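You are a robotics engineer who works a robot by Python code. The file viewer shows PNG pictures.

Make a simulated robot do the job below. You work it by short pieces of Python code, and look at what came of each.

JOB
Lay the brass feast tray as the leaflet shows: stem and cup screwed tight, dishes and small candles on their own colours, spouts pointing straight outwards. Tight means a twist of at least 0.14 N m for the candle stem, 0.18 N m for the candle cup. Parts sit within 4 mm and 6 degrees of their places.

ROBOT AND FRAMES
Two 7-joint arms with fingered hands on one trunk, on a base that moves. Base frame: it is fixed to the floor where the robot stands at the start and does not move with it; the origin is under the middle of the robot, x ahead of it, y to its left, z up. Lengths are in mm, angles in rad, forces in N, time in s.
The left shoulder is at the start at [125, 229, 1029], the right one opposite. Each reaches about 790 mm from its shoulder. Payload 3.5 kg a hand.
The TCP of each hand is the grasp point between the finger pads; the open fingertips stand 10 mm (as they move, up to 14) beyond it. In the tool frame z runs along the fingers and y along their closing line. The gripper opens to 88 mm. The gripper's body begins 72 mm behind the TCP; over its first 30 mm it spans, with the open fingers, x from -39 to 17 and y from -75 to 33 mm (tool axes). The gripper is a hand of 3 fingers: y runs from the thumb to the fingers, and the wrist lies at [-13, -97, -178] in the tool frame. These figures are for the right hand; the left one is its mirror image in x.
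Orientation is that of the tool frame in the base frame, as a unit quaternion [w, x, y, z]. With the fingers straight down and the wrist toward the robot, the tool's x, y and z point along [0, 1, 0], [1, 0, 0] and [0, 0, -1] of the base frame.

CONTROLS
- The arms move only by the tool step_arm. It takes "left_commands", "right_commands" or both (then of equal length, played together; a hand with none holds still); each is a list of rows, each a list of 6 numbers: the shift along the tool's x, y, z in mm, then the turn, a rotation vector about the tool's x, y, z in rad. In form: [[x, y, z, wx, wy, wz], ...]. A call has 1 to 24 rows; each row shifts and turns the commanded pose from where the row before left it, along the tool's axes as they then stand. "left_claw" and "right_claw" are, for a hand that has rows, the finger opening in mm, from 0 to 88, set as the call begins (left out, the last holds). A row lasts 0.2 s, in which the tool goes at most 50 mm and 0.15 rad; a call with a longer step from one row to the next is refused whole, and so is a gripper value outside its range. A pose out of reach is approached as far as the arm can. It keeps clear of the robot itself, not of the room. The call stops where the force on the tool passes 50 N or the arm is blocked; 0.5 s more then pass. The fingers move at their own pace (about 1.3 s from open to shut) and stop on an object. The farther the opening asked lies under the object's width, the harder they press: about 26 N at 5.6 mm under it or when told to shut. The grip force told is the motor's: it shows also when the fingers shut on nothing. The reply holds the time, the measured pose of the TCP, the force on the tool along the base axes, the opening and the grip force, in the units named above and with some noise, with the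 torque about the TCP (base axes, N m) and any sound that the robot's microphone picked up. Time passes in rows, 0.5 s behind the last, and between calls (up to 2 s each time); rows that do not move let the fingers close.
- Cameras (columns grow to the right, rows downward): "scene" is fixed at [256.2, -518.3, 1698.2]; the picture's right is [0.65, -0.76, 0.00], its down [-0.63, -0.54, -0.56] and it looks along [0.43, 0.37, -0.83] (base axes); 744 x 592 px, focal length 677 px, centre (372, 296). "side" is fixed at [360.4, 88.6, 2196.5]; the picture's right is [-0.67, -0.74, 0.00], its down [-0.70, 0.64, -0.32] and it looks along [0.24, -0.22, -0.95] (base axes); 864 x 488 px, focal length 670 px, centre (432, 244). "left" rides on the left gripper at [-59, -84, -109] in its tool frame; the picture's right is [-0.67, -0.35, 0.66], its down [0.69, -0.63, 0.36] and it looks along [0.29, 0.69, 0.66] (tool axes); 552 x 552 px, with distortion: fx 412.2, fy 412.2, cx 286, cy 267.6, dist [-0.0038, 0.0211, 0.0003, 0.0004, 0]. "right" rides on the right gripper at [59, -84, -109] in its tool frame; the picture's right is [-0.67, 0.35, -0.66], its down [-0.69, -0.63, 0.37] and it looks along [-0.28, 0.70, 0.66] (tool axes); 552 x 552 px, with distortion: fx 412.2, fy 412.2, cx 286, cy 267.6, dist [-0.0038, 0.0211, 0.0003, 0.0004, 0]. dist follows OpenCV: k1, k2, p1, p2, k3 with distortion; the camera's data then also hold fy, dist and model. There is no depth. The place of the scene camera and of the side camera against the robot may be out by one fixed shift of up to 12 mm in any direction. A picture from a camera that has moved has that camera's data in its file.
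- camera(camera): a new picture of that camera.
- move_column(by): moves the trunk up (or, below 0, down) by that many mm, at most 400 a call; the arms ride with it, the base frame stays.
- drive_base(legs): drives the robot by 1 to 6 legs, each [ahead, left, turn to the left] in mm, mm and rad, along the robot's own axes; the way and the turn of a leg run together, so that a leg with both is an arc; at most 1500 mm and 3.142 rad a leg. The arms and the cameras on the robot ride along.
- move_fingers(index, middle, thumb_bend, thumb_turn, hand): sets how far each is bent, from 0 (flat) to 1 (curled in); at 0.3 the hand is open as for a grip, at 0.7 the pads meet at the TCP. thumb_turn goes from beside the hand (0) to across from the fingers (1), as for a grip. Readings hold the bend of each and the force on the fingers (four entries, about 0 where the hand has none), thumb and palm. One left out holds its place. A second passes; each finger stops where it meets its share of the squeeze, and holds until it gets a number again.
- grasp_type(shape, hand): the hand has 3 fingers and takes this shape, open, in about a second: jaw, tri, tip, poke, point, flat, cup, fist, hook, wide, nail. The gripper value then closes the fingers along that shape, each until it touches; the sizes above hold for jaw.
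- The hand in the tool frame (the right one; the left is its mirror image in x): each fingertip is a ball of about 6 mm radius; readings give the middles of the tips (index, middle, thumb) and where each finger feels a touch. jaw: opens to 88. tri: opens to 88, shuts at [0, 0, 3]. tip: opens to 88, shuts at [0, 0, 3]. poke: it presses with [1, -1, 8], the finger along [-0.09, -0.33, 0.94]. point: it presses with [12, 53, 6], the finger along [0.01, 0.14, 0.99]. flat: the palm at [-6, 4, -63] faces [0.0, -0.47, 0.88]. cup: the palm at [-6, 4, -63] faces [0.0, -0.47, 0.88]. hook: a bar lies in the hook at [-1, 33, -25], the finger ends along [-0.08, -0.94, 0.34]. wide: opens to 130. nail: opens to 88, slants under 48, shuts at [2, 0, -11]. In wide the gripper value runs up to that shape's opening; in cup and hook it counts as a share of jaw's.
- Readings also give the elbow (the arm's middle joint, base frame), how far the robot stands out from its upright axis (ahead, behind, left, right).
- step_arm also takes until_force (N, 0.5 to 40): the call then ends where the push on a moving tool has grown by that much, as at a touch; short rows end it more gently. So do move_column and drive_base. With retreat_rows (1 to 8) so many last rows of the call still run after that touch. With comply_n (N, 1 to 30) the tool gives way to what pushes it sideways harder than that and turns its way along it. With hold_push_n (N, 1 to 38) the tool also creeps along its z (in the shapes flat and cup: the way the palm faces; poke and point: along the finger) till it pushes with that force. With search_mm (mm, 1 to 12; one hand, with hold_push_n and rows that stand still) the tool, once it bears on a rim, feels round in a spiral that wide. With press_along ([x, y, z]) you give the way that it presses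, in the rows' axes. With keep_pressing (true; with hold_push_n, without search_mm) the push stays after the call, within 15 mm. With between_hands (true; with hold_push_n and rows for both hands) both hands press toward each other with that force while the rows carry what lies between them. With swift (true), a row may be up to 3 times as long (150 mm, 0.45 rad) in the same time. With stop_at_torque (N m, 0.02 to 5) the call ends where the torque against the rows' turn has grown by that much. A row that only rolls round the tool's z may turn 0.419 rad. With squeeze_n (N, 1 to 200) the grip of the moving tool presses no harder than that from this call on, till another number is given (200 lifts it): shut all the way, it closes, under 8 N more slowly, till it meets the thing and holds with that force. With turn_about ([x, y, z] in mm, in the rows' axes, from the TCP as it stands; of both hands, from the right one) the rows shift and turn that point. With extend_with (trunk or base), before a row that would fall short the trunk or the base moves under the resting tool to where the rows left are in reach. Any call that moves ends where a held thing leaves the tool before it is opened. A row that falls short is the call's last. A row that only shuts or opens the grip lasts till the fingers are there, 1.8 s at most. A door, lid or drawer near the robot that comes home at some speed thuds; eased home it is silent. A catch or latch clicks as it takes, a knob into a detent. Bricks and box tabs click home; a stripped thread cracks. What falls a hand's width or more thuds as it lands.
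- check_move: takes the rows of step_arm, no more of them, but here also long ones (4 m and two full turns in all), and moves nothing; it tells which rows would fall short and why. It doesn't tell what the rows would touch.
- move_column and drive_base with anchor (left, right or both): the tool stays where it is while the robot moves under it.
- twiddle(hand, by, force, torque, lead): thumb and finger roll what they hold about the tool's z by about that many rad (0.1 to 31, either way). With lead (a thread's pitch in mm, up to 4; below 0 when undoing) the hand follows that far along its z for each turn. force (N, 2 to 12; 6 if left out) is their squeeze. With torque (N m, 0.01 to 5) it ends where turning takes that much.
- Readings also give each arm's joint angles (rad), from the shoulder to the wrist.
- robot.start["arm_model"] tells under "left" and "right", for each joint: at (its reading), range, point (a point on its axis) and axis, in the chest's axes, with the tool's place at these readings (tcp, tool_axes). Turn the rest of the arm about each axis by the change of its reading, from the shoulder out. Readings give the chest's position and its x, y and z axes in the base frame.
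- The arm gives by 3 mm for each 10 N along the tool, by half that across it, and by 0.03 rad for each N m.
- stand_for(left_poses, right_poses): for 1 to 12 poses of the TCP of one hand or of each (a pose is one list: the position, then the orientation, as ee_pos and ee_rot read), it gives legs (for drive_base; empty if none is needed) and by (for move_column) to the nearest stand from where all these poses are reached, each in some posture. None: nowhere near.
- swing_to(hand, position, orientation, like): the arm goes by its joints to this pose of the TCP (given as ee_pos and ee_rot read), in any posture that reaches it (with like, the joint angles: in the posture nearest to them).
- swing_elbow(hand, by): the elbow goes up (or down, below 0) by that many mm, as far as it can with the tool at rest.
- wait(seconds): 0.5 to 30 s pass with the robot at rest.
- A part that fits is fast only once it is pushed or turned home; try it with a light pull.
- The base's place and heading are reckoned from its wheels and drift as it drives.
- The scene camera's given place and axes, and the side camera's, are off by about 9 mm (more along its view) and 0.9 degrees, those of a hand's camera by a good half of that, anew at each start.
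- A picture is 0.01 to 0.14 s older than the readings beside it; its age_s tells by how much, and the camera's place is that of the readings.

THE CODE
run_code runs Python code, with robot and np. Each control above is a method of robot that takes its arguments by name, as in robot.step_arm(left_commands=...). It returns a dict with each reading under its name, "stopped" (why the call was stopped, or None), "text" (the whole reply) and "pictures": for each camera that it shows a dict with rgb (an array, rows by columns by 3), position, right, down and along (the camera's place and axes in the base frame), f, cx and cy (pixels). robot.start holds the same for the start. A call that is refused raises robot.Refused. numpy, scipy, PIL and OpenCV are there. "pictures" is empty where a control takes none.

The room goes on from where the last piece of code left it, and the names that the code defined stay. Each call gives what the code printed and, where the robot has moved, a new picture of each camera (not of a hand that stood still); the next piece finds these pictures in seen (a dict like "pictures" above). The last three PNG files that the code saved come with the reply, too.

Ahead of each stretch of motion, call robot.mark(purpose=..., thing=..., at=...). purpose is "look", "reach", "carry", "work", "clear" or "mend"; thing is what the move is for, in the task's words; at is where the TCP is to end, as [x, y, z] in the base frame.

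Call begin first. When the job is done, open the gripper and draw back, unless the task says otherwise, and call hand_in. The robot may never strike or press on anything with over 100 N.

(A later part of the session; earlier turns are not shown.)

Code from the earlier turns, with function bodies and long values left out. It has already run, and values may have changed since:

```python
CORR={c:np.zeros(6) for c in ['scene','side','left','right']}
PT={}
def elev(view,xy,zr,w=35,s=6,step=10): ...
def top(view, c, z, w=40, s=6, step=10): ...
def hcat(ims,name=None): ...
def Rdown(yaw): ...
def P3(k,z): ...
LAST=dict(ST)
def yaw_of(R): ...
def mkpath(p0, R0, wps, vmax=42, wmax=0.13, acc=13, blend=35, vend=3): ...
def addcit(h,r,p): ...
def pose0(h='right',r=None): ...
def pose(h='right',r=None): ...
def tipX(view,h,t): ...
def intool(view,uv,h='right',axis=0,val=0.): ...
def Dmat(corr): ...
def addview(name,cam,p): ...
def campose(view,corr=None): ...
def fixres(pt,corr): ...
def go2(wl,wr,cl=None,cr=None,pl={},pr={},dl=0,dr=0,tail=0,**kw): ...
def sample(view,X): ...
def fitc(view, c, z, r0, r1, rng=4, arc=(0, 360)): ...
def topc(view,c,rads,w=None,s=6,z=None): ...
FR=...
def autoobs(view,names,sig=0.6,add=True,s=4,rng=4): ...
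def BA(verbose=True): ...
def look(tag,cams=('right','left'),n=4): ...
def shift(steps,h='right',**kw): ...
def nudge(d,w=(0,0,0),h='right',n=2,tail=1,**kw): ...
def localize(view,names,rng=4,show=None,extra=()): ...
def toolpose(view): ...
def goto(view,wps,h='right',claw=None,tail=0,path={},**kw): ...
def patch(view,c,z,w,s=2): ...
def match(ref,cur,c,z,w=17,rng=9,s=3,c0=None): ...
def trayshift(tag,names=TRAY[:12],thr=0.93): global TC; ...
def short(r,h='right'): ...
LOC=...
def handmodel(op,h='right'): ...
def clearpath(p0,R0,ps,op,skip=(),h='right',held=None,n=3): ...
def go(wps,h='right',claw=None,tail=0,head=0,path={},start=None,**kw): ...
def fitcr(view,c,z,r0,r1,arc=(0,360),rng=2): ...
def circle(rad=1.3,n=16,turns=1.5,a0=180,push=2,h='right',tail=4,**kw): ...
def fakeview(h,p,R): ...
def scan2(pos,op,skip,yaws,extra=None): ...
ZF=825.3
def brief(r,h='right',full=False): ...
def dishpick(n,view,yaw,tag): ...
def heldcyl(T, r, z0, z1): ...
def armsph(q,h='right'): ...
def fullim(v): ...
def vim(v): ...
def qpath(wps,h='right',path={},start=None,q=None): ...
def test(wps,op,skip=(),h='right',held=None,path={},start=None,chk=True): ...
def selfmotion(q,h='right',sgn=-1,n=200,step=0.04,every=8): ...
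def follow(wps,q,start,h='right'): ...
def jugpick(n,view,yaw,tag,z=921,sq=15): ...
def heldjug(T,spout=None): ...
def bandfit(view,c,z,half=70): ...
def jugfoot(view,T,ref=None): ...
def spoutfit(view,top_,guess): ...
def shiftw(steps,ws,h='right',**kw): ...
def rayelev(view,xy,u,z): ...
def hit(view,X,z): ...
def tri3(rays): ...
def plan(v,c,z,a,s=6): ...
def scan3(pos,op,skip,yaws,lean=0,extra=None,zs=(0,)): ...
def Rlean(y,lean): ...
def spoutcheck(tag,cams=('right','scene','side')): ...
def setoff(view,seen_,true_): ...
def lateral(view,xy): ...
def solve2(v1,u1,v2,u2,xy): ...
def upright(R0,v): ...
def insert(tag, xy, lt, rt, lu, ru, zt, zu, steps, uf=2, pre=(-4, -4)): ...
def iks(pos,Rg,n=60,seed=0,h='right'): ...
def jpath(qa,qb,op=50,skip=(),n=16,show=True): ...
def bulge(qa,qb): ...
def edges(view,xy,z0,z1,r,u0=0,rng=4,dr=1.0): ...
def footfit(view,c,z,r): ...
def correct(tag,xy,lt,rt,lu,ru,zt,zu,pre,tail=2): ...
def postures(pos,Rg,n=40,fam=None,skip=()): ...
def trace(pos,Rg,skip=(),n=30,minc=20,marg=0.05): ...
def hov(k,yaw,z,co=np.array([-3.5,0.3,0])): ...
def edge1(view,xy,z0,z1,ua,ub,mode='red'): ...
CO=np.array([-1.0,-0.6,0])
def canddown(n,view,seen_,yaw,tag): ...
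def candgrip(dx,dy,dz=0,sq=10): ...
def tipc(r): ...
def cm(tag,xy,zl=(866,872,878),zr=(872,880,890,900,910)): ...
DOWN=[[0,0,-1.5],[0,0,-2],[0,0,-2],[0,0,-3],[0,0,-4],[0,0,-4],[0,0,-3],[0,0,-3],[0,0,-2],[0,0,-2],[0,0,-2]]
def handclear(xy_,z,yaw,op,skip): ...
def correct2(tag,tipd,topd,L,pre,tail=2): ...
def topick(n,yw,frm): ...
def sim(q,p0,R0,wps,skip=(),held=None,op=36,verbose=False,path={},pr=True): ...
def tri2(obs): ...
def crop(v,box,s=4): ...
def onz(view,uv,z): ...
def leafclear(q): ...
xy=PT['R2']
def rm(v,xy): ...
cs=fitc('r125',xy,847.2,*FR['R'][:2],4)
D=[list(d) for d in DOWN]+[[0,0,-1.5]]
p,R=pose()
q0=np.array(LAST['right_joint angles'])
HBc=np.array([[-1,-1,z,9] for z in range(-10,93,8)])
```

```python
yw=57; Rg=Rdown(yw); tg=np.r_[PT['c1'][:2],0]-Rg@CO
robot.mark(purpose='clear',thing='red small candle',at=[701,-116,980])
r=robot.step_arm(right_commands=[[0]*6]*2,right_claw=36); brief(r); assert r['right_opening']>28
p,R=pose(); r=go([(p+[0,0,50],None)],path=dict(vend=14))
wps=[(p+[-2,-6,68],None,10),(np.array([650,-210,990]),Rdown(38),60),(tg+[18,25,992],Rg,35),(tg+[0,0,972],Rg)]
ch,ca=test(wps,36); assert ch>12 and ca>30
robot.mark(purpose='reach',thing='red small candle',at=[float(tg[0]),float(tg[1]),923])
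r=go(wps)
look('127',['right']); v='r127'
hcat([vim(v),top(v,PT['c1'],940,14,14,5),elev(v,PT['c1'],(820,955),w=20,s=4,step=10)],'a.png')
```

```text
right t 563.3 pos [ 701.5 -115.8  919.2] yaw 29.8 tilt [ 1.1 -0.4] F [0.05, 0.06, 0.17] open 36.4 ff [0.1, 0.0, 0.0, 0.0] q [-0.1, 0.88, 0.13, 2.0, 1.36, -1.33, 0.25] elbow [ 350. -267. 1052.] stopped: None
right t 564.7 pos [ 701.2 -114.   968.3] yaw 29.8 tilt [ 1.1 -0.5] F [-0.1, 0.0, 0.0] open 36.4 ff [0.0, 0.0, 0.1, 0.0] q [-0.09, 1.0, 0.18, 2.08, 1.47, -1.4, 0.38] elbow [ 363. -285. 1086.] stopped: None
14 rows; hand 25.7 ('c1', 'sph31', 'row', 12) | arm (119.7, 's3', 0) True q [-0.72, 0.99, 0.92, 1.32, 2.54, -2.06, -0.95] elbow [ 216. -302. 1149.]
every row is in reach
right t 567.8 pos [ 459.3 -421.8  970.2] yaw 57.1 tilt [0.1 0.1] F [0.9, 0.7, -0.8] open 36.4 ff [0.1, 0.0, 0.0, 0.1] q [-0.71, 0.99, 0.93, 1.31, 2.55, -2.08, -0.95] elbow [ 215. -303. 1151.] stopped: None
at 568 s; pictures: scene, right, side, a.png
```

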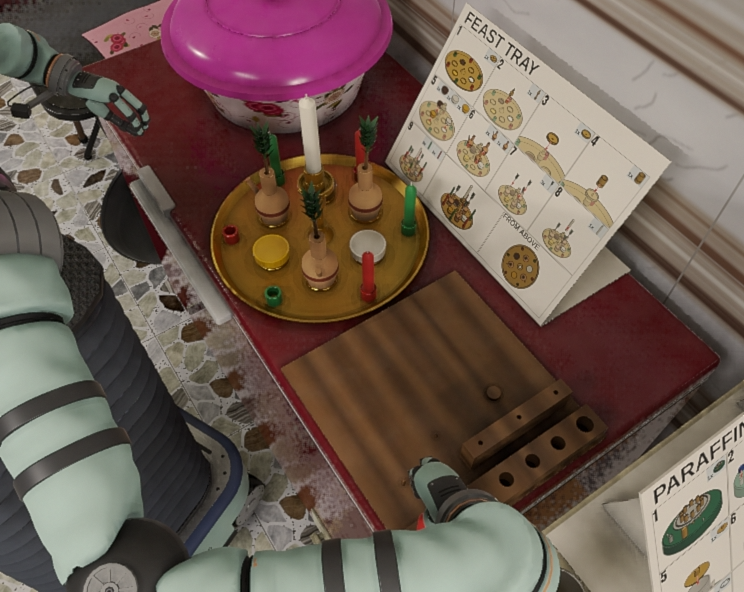

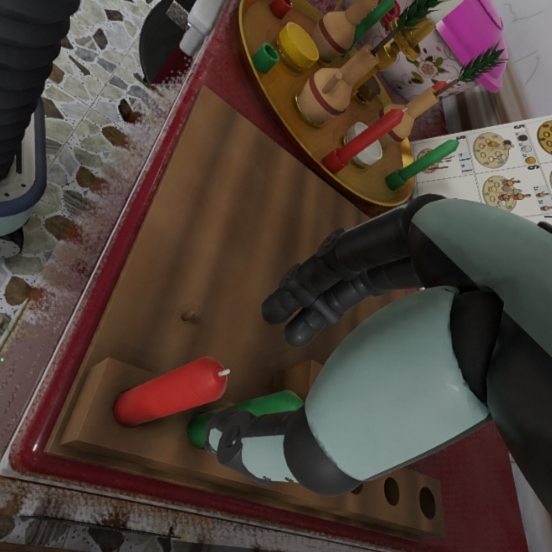

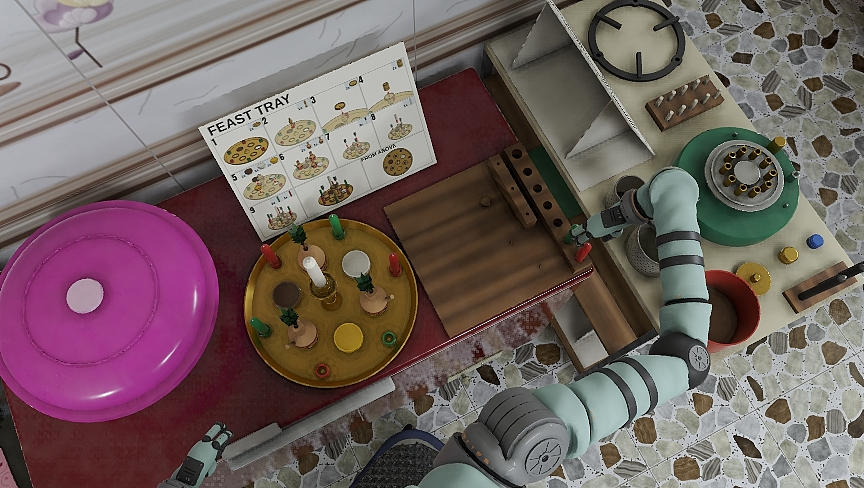

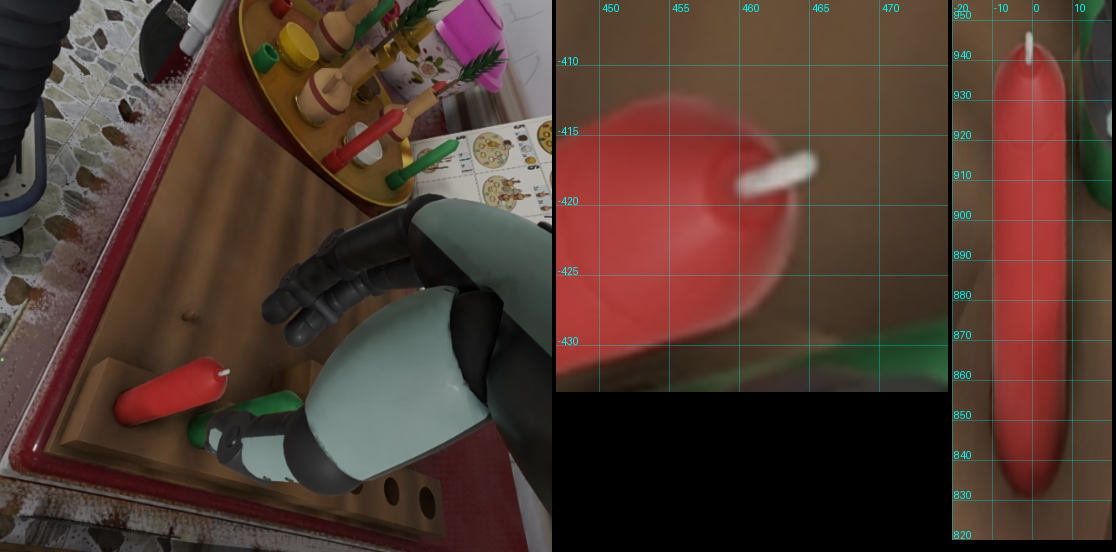

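```python
p,R=canddown('c1','r127',[460.4,-418.6],57,'128')
```

```text
6 rows; hand 20.1 ('c2', 'sph21', 'row', 3) | arm (126.9, 'c2', 5) True q [-0.61, 0.93, 0.86, 1.25, 2.42, -2.04, -1.03] elbow [ 225. -294. 1118.]
every row is in reach
right t 569.4 pos [ 461.5 -416.8  920.5] yaw 57.0 tilt [0.2 0.2] F [0.0, 0.2, 0.4] open 36.4 ff [0.0, 0.0, 0.0, 0.0] q [-0.61, 0.91, 0.87, 1.26, 2.42, -2.06, -1.02] elbow [ 225. -292. 1115.] stopped: None
at 569 s; pictures: scene, right, side, a.png
```

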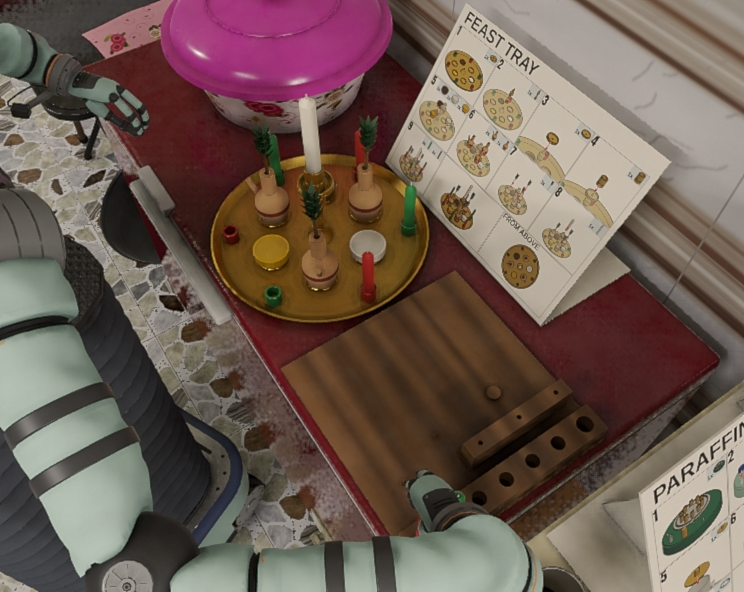

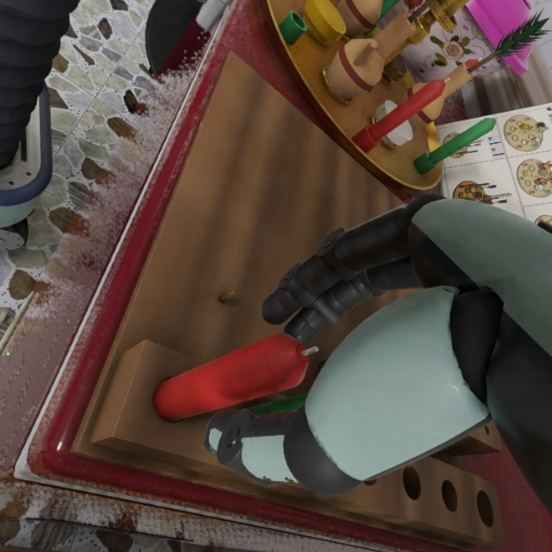

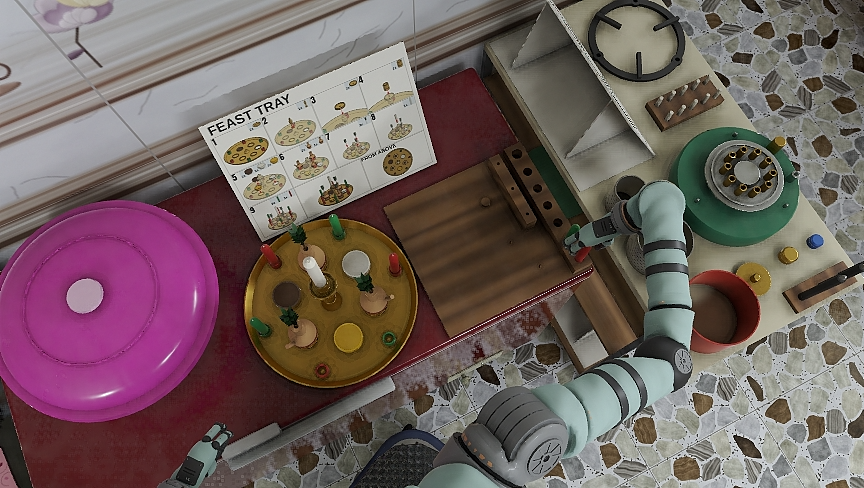

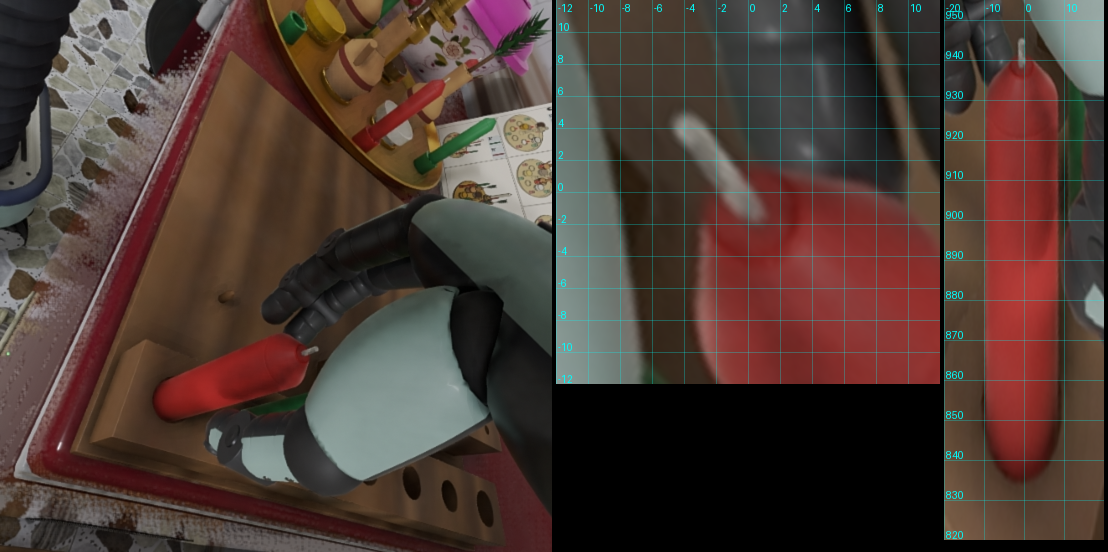

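```python
r,cc=candgrip(-0.3,0,0)
ff=r['right_finger forces']; assert ff[4]>3 and ff[0]+ff[1]>3
robot.mark(purpose='carry',thing='red small candle',at=[638,130,951])
r=shift([[0,0,3]]+[[0,0,6]]*6,until_force=5); cc=tipc(r); assert not r['stopped']
co=np.r_[cc,0]; HB=np.array([[co[0],co[1],z,9] for z in range(-10,93,8)])
p,R=pose(); t,Rg=hov('R3',58,951,co)
for xr,zr in((588,966),(596,966),(602,966)):
    wps=[(p+[4,25,10],None,20),(np.array([xr-15,-200,zr]),Rdown(52),80),(np.array([xr,-40,zr]),Rdown(52),60),(np.array([xr+8,70,zr]),Rdown(55),50),(np.r_[t[:2],zr],Rg,10),(t,Rg)]
    ps=mkpath(p,R,wps); print(xr,clearpath(p,R,ps[:-4],9,('c1',),'right',HB))
    test(wps,9,skip=('c1',),held=HB)
```

```text
right t 571.9 pos [ 461.2 -417.2  922.5] yaw 57.0 tilt [0.2 0.1] F [0.14, 0.33, -0.1] open 13.1 ff [4.2, 2.4, 5.9, 0.0] q [-0.61, 0.91, 0.88, 1.26, 2.42, -2.06, -1.02] elbow [ 226. -291. 1114.] stopped: None
   > right_touch: [[3.2, 9.0, 3.5], [-5.6, 7.7, 2.8], [0.4, -7.8, 2.2]]
tips [[5.0, 11.0], [-9.1, 11.2], [-0.3, -13.2]] centre [-2.   0.2] [0.6 0.8 1.2]
right t 574.0 pos [ 460.6 -414.7  960.3] yaw 57.0 tilt [0.2 0.1] F [0.0, 0.6, 0.4] open 13.1 ff [4.2, 2.5, 5.8, 0.0] q [-0.7, 0.96, 0.92, 1.33, 2.51, -2.07, -0.95] elbow [ 215. -300. 1139.] stopped: None
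   > right_touch: [[2.7, 7.8, 3.1], [-6.1, 8.0, 3.3], [-1.1, -8.2, 1.5]]
centre [-2.   0.2] [0.6 0.8 1.2]
588 (np.float64(23.7), 'G3', 'held', 'row', 11)
18 rows; hand 8.9 ('R3', 'held', 'row', 17) | arm (62.3, 's3', 17) True q [0.32, 0.68, -0.43, 2.25, 1.3, -1.67, 0.57] elbow [ 453. -181. 1017.]
every row is in reach
596 (np.float64(22.2), 's3', 'sph13', 'row', 10)
18 rows; hand 8.9 ('R3', 'held', 'row', 17) | arm (62.2, 's3', 17) True q [0.32, 0.68, -0.43, 2.25, 1.3, -1.66, 0.57] elbow [ 454. -182. 1018.]
every row is in reach
602 (np.float64(16.1), 's3', 'sph14', 'row', 10)
18 rows; hand 8.9 ('R3', 'held', 'row', 17) | arm (62.2, 's3', 17) True q [0.32, 0.69, -0.43, 2.25, 1.3, -1.66, 0.57] elbow [ 454. -183. 1019.]
every row is in reach
at 574 s; pictures: scene, right, side
```

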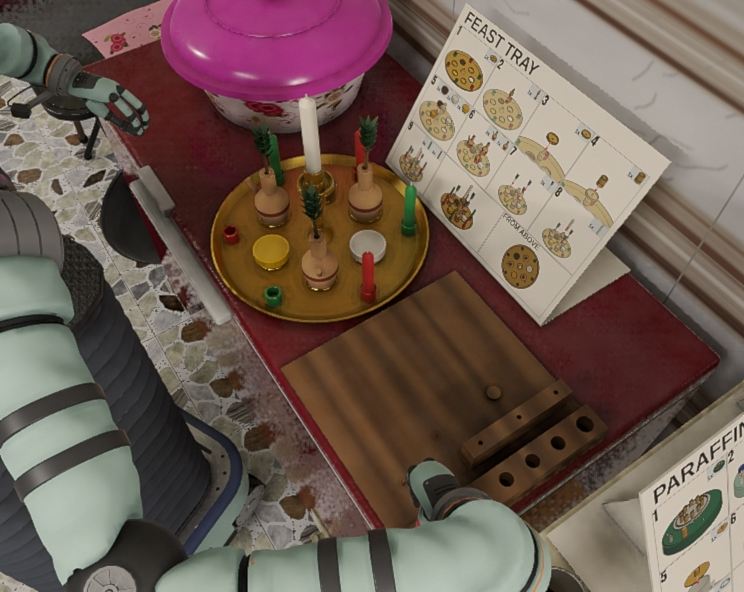

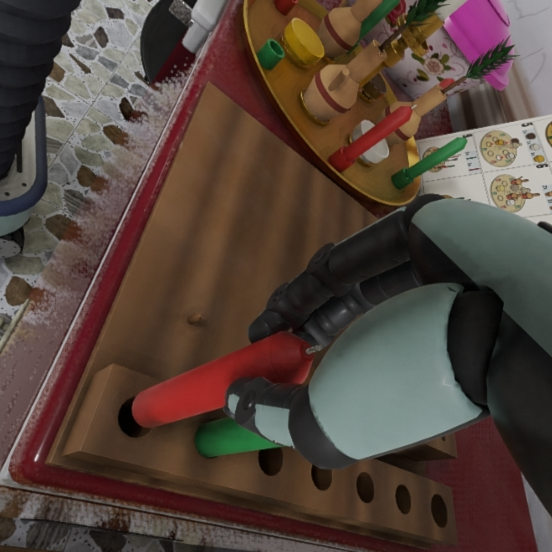

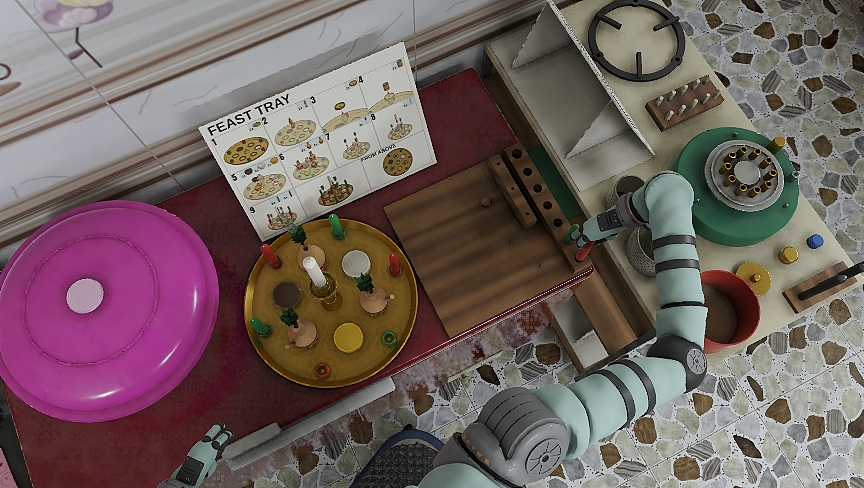

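```python
xr,zr=592,967
wps=[(p+[4,25,10],None,20),(np.array([xr-15,-200,zr]),Rdown(52),80),(np.array([xr,-40,zr]),Rdown(52),60),(np.array([xr+8,70,zr]),Rdown(55),50),(np.r_[t[:2],zr],Rg,10),(t,Rg)]
ch,ca=test(wps,9,skip=('c1',),held=HB,path=dict(vmax=34,vend=2)); assert ch>6 and ca>30
r=go(wps,path=dict(vmax=34,vend=2),tail=1); cc=tipc(r)
look('129',['right','left']); xy=PT['R3']; localize('l129',['G3','R3'],rng=6)
cs=fitc('r129',xy,847.2,*FR['R'][:2],4); print(cs)
cm('129',xy,zl=(868,880,900,920))
hcat([elev('l129',xy,(820,970),w=25,s=5,step=10),elev('r129',xy,(800,970),w=25,s=5,step=10),topc('r129',cs,[9.5,13],w=20,s=12)],'a.png')
```

```text
21 rows; hand 8.9 ('R3', 'held', 'row', 20) | arm (62.3, 's3', 20) True q [0.32, 0.67, -0.42, 2.25, 1.3, -1.67, 0.57] elbow [ 452. -180. 1017.]
every row is in reach
right t 579.5 pos [635.5 128.7 952.1] yaw 57.9 tilt [ 0.3 -0.1] F [0.1, -0.7, -0.5] open 13.1 ff [3.6, 3.3, 5.2, 0.1] q [0.29, 0.65, -0.4, 2.28, 1.3, -1.71, 0.57] elbow [ 445. -178. 1012.] stopped: None
   > right_touch: [[2.5, 8.1, 2.9], [-7.2, 6.3, 1.7], [-0.6, -9.5, 2.4]]
centre [-1.1  0.3] [0.8 0.7 1.2]
loc l129 [ 1.   0.3 -0.8] [0.04, -0.0, 0.16] res px [0.8 0.6]
[636.8 127.7 847.2]
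lat [-0.9 -0.3] [ 0.3 -0.9]
L candle [(868, [-0.6, 8.1]), (880, [-0.4, 8.4]), (900, [-0.4, 8.3]), (920, [-0.2, 8.5])]
L right edge [(866, 7.6), (880, 8.1), (890, 8.3), (905, 9.0), (920, 8.4), (930, 8.3)]
L socket [(830, [-0.7, 12.3]), (838, [-0.8, 12.2])]
R candle [(872, [3.8, 9.0]), (880, [3.6, 9.1]), (890, [3.1, 8.7]), (900, [3.1, 9.1]), (910, [2.9, 9.2])]
R socket [(836, [1.3, 13.3]), (840, [1.4, 13.2]), (844, [2.8, 11.7])]
at 580 s; pictures: scene, right, side, a.png
```

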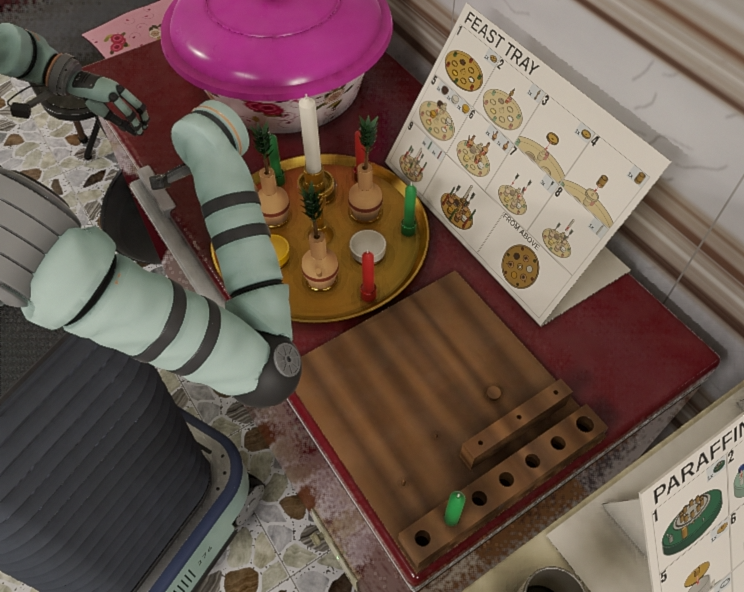

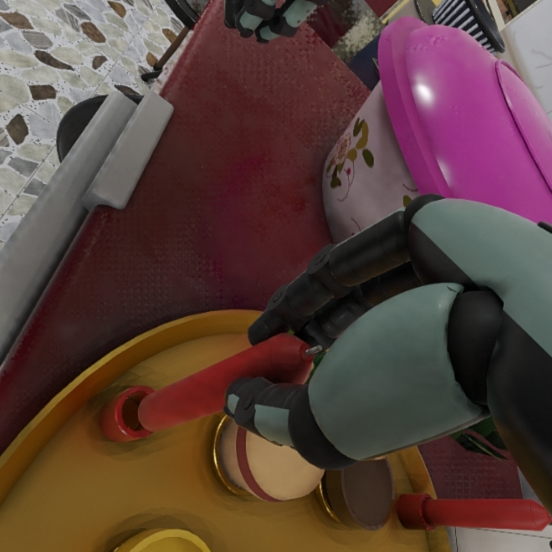

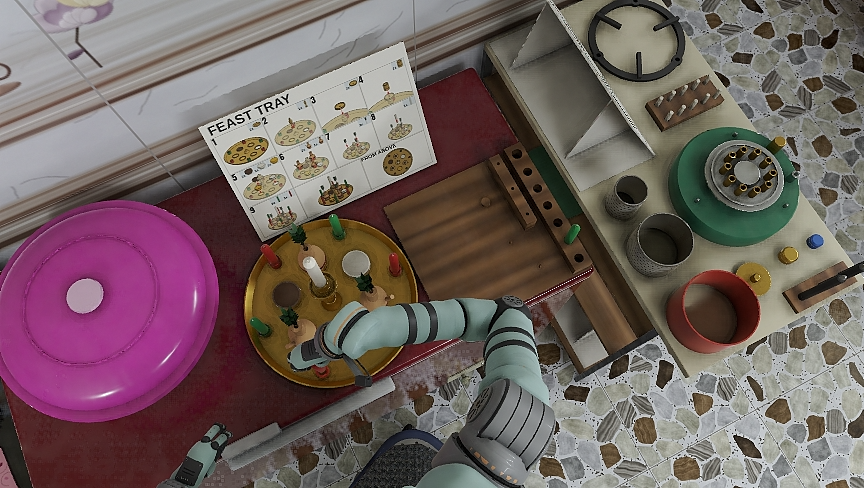

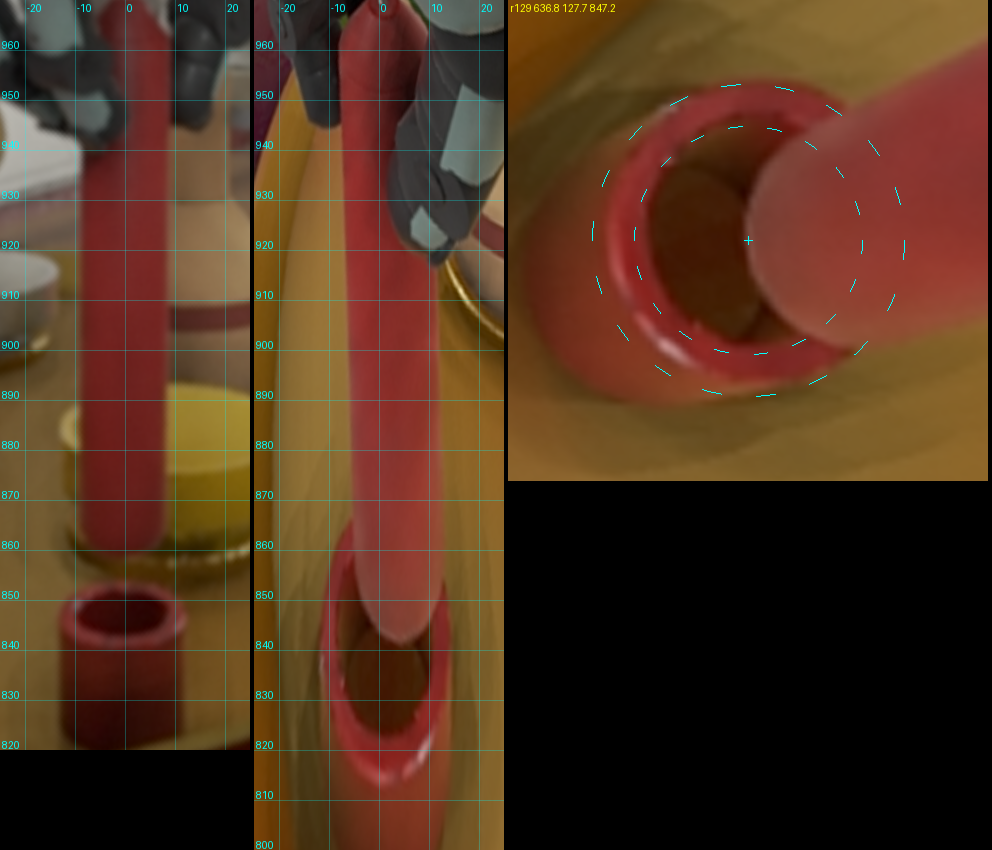

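```python
r=correct('129',xy,0.1,2.75,0.5,1.3,861,920,(-5.5,-5))
look('130',['right','left']); CORR['v_l130']=CORR['v_l129'].copy()
cm('130',xy,zl=(860,868,880,900,920))
cs=fitc('r130',xy,847.2,*FR['R'][:2],4); print(cs)
hcat([elev('l130',xy,(820,900),w=20,s=8,step=5),elev('r130',xy,(810,890),w=20,s=8,step=5),topc('r130',cs,[9.5,13],w=20,s=14)],'a.png')
```

```text
tip [ 0.8 -2.6] top [-0.  -1.4] tilt [ 0.8 -1.2] at tcp [-0.5 -0.7]
right t 580.4 pos [636.5 131.6 941.5] yaw 58.0 tilt [-0.8  0.9] F [0.11, 0.13, -0.54] open 12.5 ff [3.7, 3.9, 5.4, 0.0] q [0.27, 0.64, -0.4, 2.24, 1.28, -1.66, 0.52] elbow [ 440. -176. 1008.] stopped: None
   > right_touch: [[3.0, 7.6, 2.9], [-7.6, 7.5, 2.7], [-1.8, -8.7, 2.1]]
lat [-0.9 -0.3] [ 0.4 -0.9]
L candle [(860, [-0.2, 9.0]), (868, [-0.3, 9.1]), (880, [-1.0, 8.5]), (900, [-0.8, 8.9]), (920, [-1.5, 8.6])]
L right edge [(866, 7.4), (880, 7.7), (890, 7.6), (905, 7.9), (920, 7.1), (930, 7.0)]
L socket [(830, [-0.8, 12.2]), (838, [-0.8, 12.2])]
R candle [(872, [-1.4, 8.8]), (880, [-1.3, 8.8]), (890, [-1.2, 8.7]), (900, [-1.1, 8.7]), (910, [-1.0, 8.8])]
R socket [(836, [-0.6, 13.2]), (840, [0.0, 12.7]), (844, [2.0, 12.1])]
[638.4 130.7 847.2]
at 580 s; pictures: scene, right, side, a.png
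```

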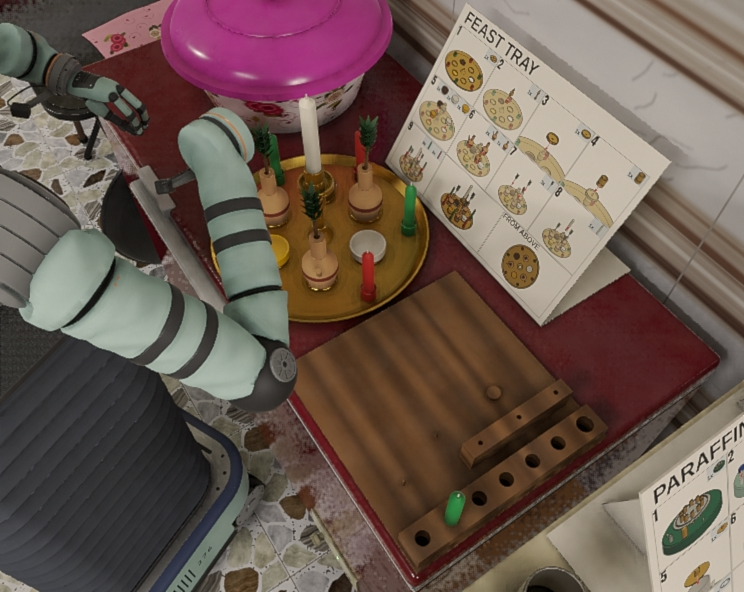

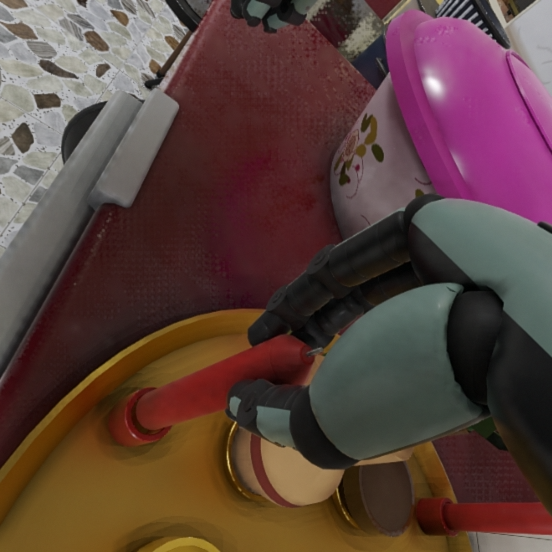

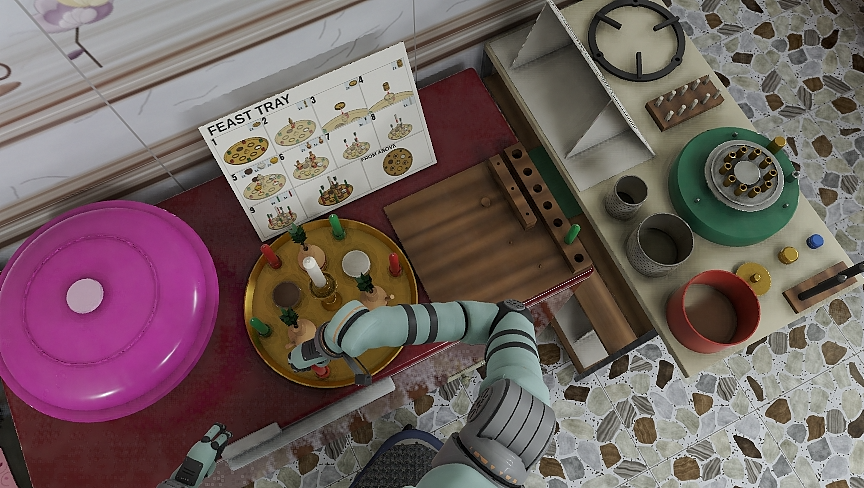

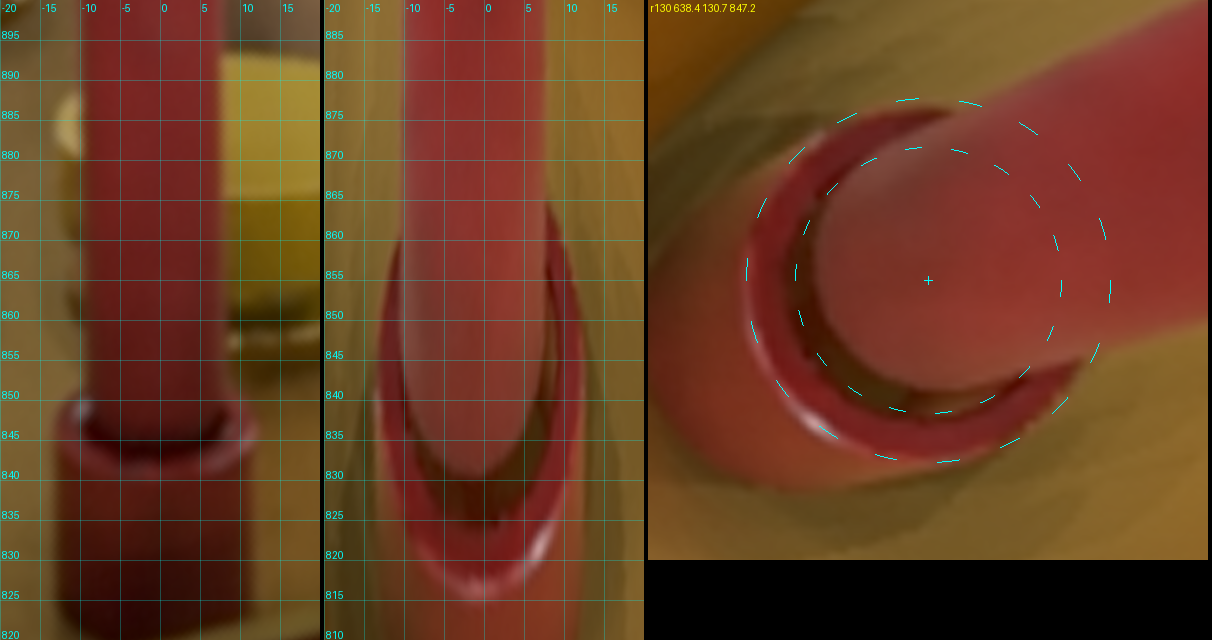

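```python
r=shift([[0.35,-0.85,-0.5]]+[list(d) for d in DOWN]+[[0,0,-1]],until_force=2.5)
look('131',['right','left']); CORR['v_l131']=CORR['v_l129'].copy()
hcat([elev('l131',xy,(820,950),w=20,s=5,step=5),elev('r131',xy,(810,950),w=20,s=5,step=5),top('r131',xy,847.2,20,14,5)],'a.png')
LOC['c1']=P3('R3',ZF)
```

```text
right t 583.2 pos [638.9 130.2 917.8] yaw 57.9 tilt [-0.7  0.9] F [-0.6, 0.2, 0.4] open 12.8 ff [4.4, 3.7, 6.6, 0.0] q [0.23, 0.62, -0.41, 2.19, 1.22, -1.59, 0.44] elbow [ 430. -172. 1002.] stopped: stopped in row 11 (right hand): the force on the tool changed by as much as was asked; the commanded pose now lies on the row's line, as far along as the tool got
   > right_touch: [[3.1, 8.5, 3.1], [-7.5, 7.2, 3.3], [-0.8, -9.0, 1.9]]
at 583 s; pictures: scene, right, side, a.png
```

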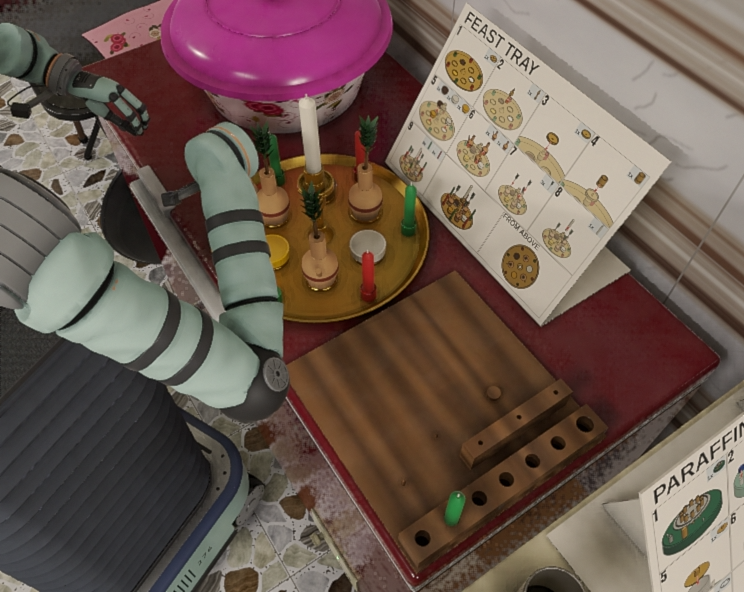

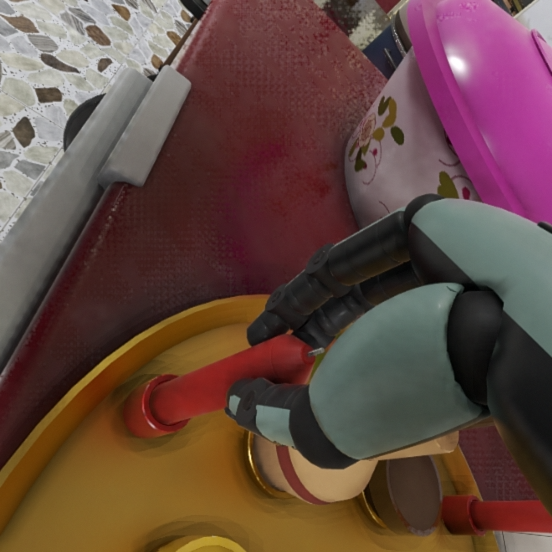

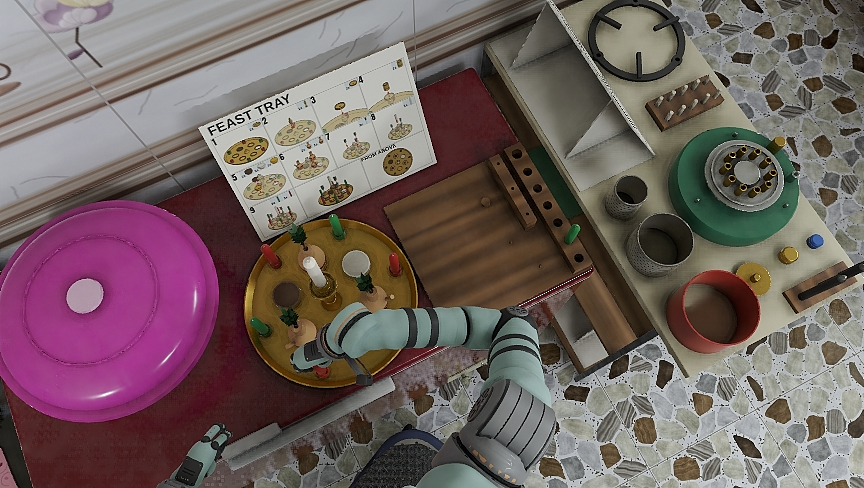

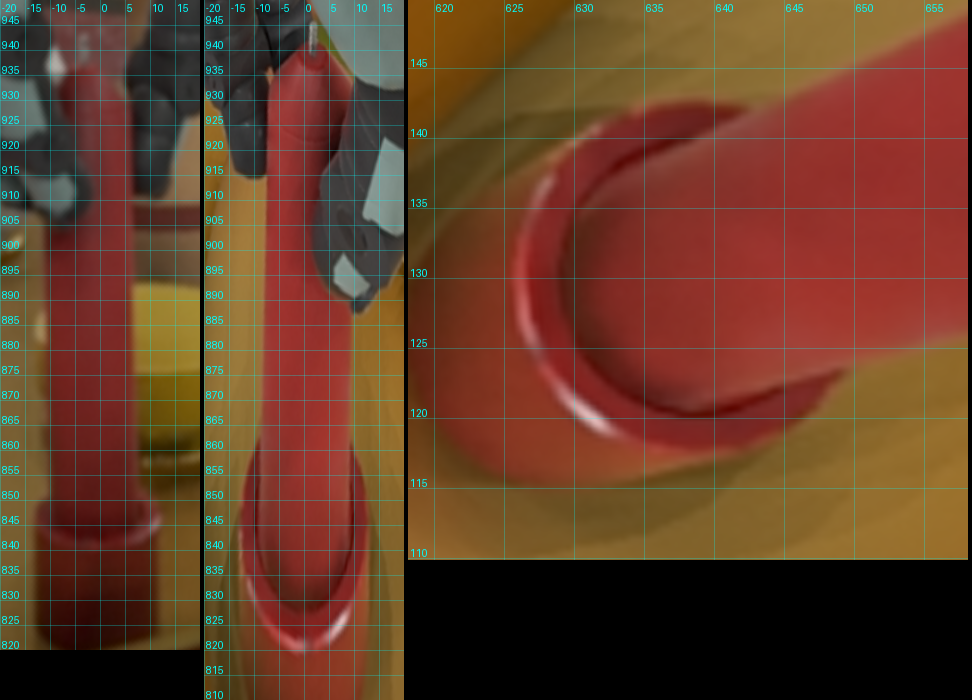

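```python
yw=48; Rg=Rdown(yw); tg=np.r_[PT['c2'][:2],0]-Rg@CO
p,R=pose()
wps=[(np.array([600,70,972]),Rdown(56),40),(np.array([584,-40,970]),Rdown(54),60),(np.array([570,-200,980]),Rdown(50),80),(tg+[8,30,985],Rg,30),(tg+[0,0,972],Rg)]
print(clearpath(p+[0,0,50],R,mkpath(p+[0,0,50],R,wps),36,(),'right',None))
ch,ca=test([(p+[0,0,52],None,3)]+wps,36,skip=('c1',)); assert ch>12 and ca>30
robot.mark(purpose='clear',thing='red small candle',at=[638,130,970])
r=robot.step_arm(right_commands=[[0]*6]*2,right_claw=36); brief(r); assert r['right_opening']>28
p,R=pose(); r=go([(p+[0,0,52],None)],path=dict(vend=10))
ch,ca=test(wps,36,path=dict(vmax=38)); assert ch>12 and ca>30
robot.mark(purpose='reach',thing='green small candle',at=[float(tg[0]),float(tg[1]),923])
r=go(wps,path=dict(vmax=38))
look('132',['right']); v='r132'
hcat([vim(v),top(v,PT['c2'],940,14,14,5),elev(v,PT['c2'],(820,955),w=20,s=4,step=10)],'a.png')
```

```text
(np.float64(19.1), 'c1', 'sph10', 'row', 1)
19 rows; hand 24.9 ('c2', 'sph31', 'row', 17) | arm (50.9, 's3', 0) True q [-0.63, 1.04, 0.87, 1.26, 2.45, -1.92, -0.88] elbow [ 242. -310. 1148.]
every row is in reach
right t 584.7 pos [638.8 130.1 917.7] yaw 57.9 tilt [-0.7  0.9] F [0.05, -0.04, 0.13] open 35.7 ff [0.0, 0.0, 0.0, 0.0] q [0.23, 0.62, -0.41, 2.19, 1.22, -1.59, 0.44] elbow [ 430. -172. 1002.] stopped: None
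right t 585.9 pos [639.4 128.1 971.5] yaw 57.8 tilt [-0.6  0.8] F [-0.3, 0.9, 0.6] open 36.2 ff [0.0, 0.0, 0.1, 0.0] q [0.35, 0.7, -0.39, 2.28, 1.38, -1.71, 0.62] elbow [ 465. -186. 1026.] stopped: None
19 rows; hand 21.3 ('c1', 'sph10', 'row', 1) | arm (70.9, 's3', 0) True q [-0.64, 1.05, 0.86, 1.26, 2.45, -1.91, -0.89] elbow [ 241. -310. 1149.]
every row is in reach
right t 590.9 pos [ 501.7 -429.   967.2] yaw 48.2 tilt [-0.1  0.4] F [-0.6, -0.3, -0.1] open 36.4 ff [0.1, 0.0, 0.1, 0.1] q [-0.62, 1.03, 0.87, 1.25, 2.44, -1.93, -0.88] elbow [ 244. -307. 1144.] stopped: None
at 591 s; pictures: scene, right, side, a.png
```

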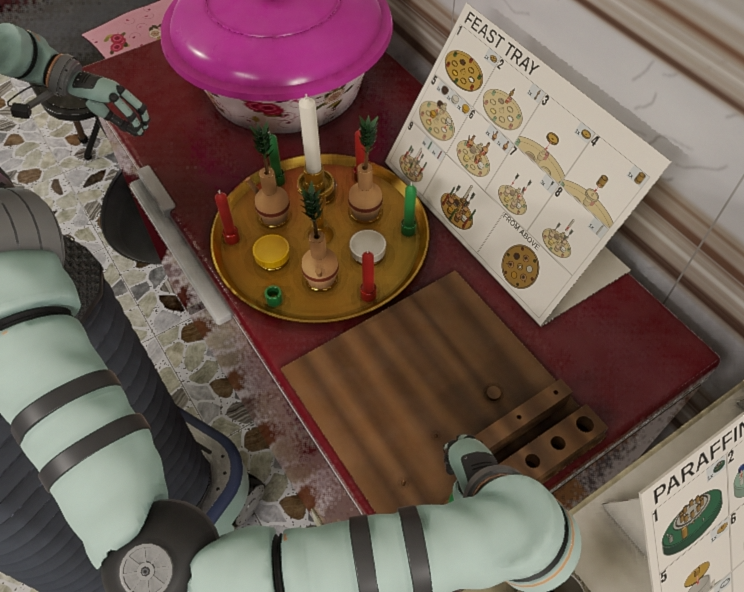

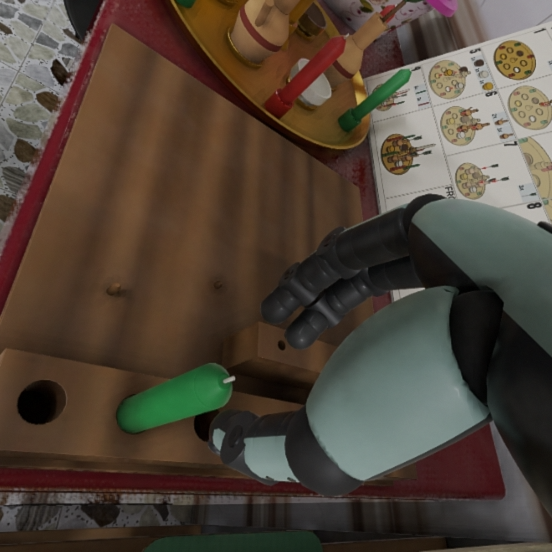

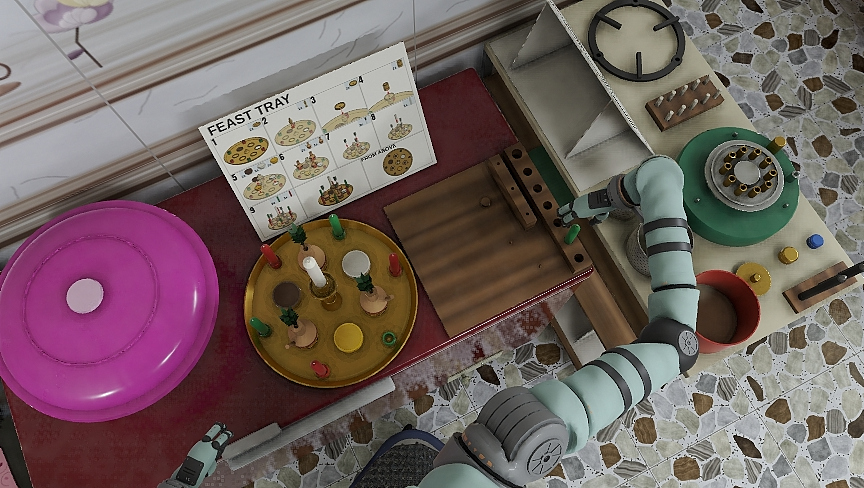

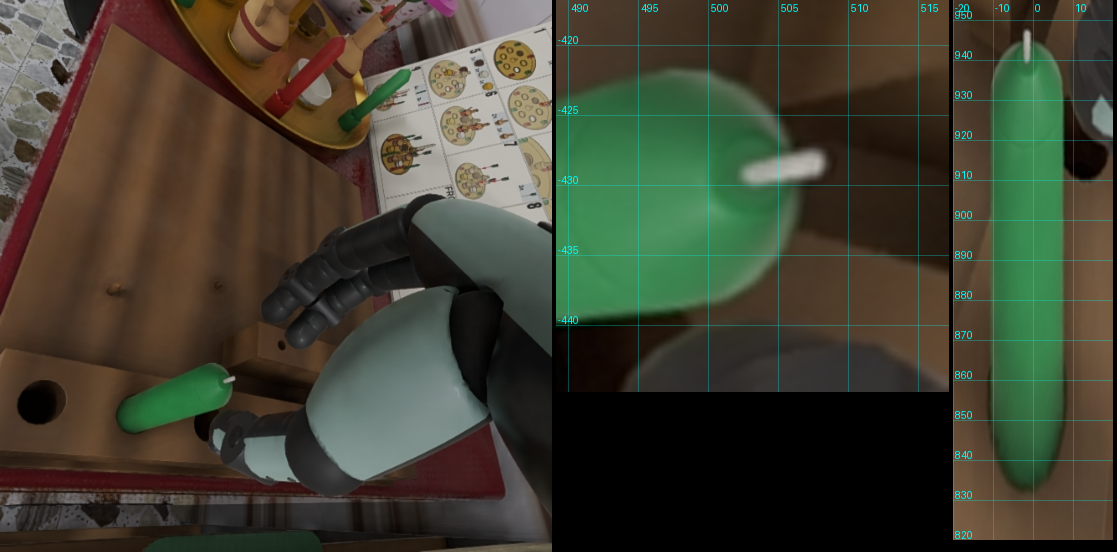

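```python
p,R=canddown('c2','r132',[502.9,-429.2],48,'133')
```

```text
6 rows; hand 61.0 ('srack', 'sph21', 'row', 5) | arm (215.9, 'srack', 5) True q [-0.52, 0.97, 0.81, 1.18, 2.33, -1.9, -0.97] elbow [ 252. -300. 1118.]
every row is in reach
right t 592.4 pos [ 503.  -427.3  922.7] yaw 48.0 tilt [0. 0.] F [0.5, 0.5, -0.6] open 36.4 ff [0.1, 0.0, 0.0, 0.0] q [-0.54, 0.97, 0.81, 1.2, 2.34, -1.89, -0.96] elbow [ 251. -297. 1117.] stopped: None
at 592 s; pictures: scene, right, side, a.png
```

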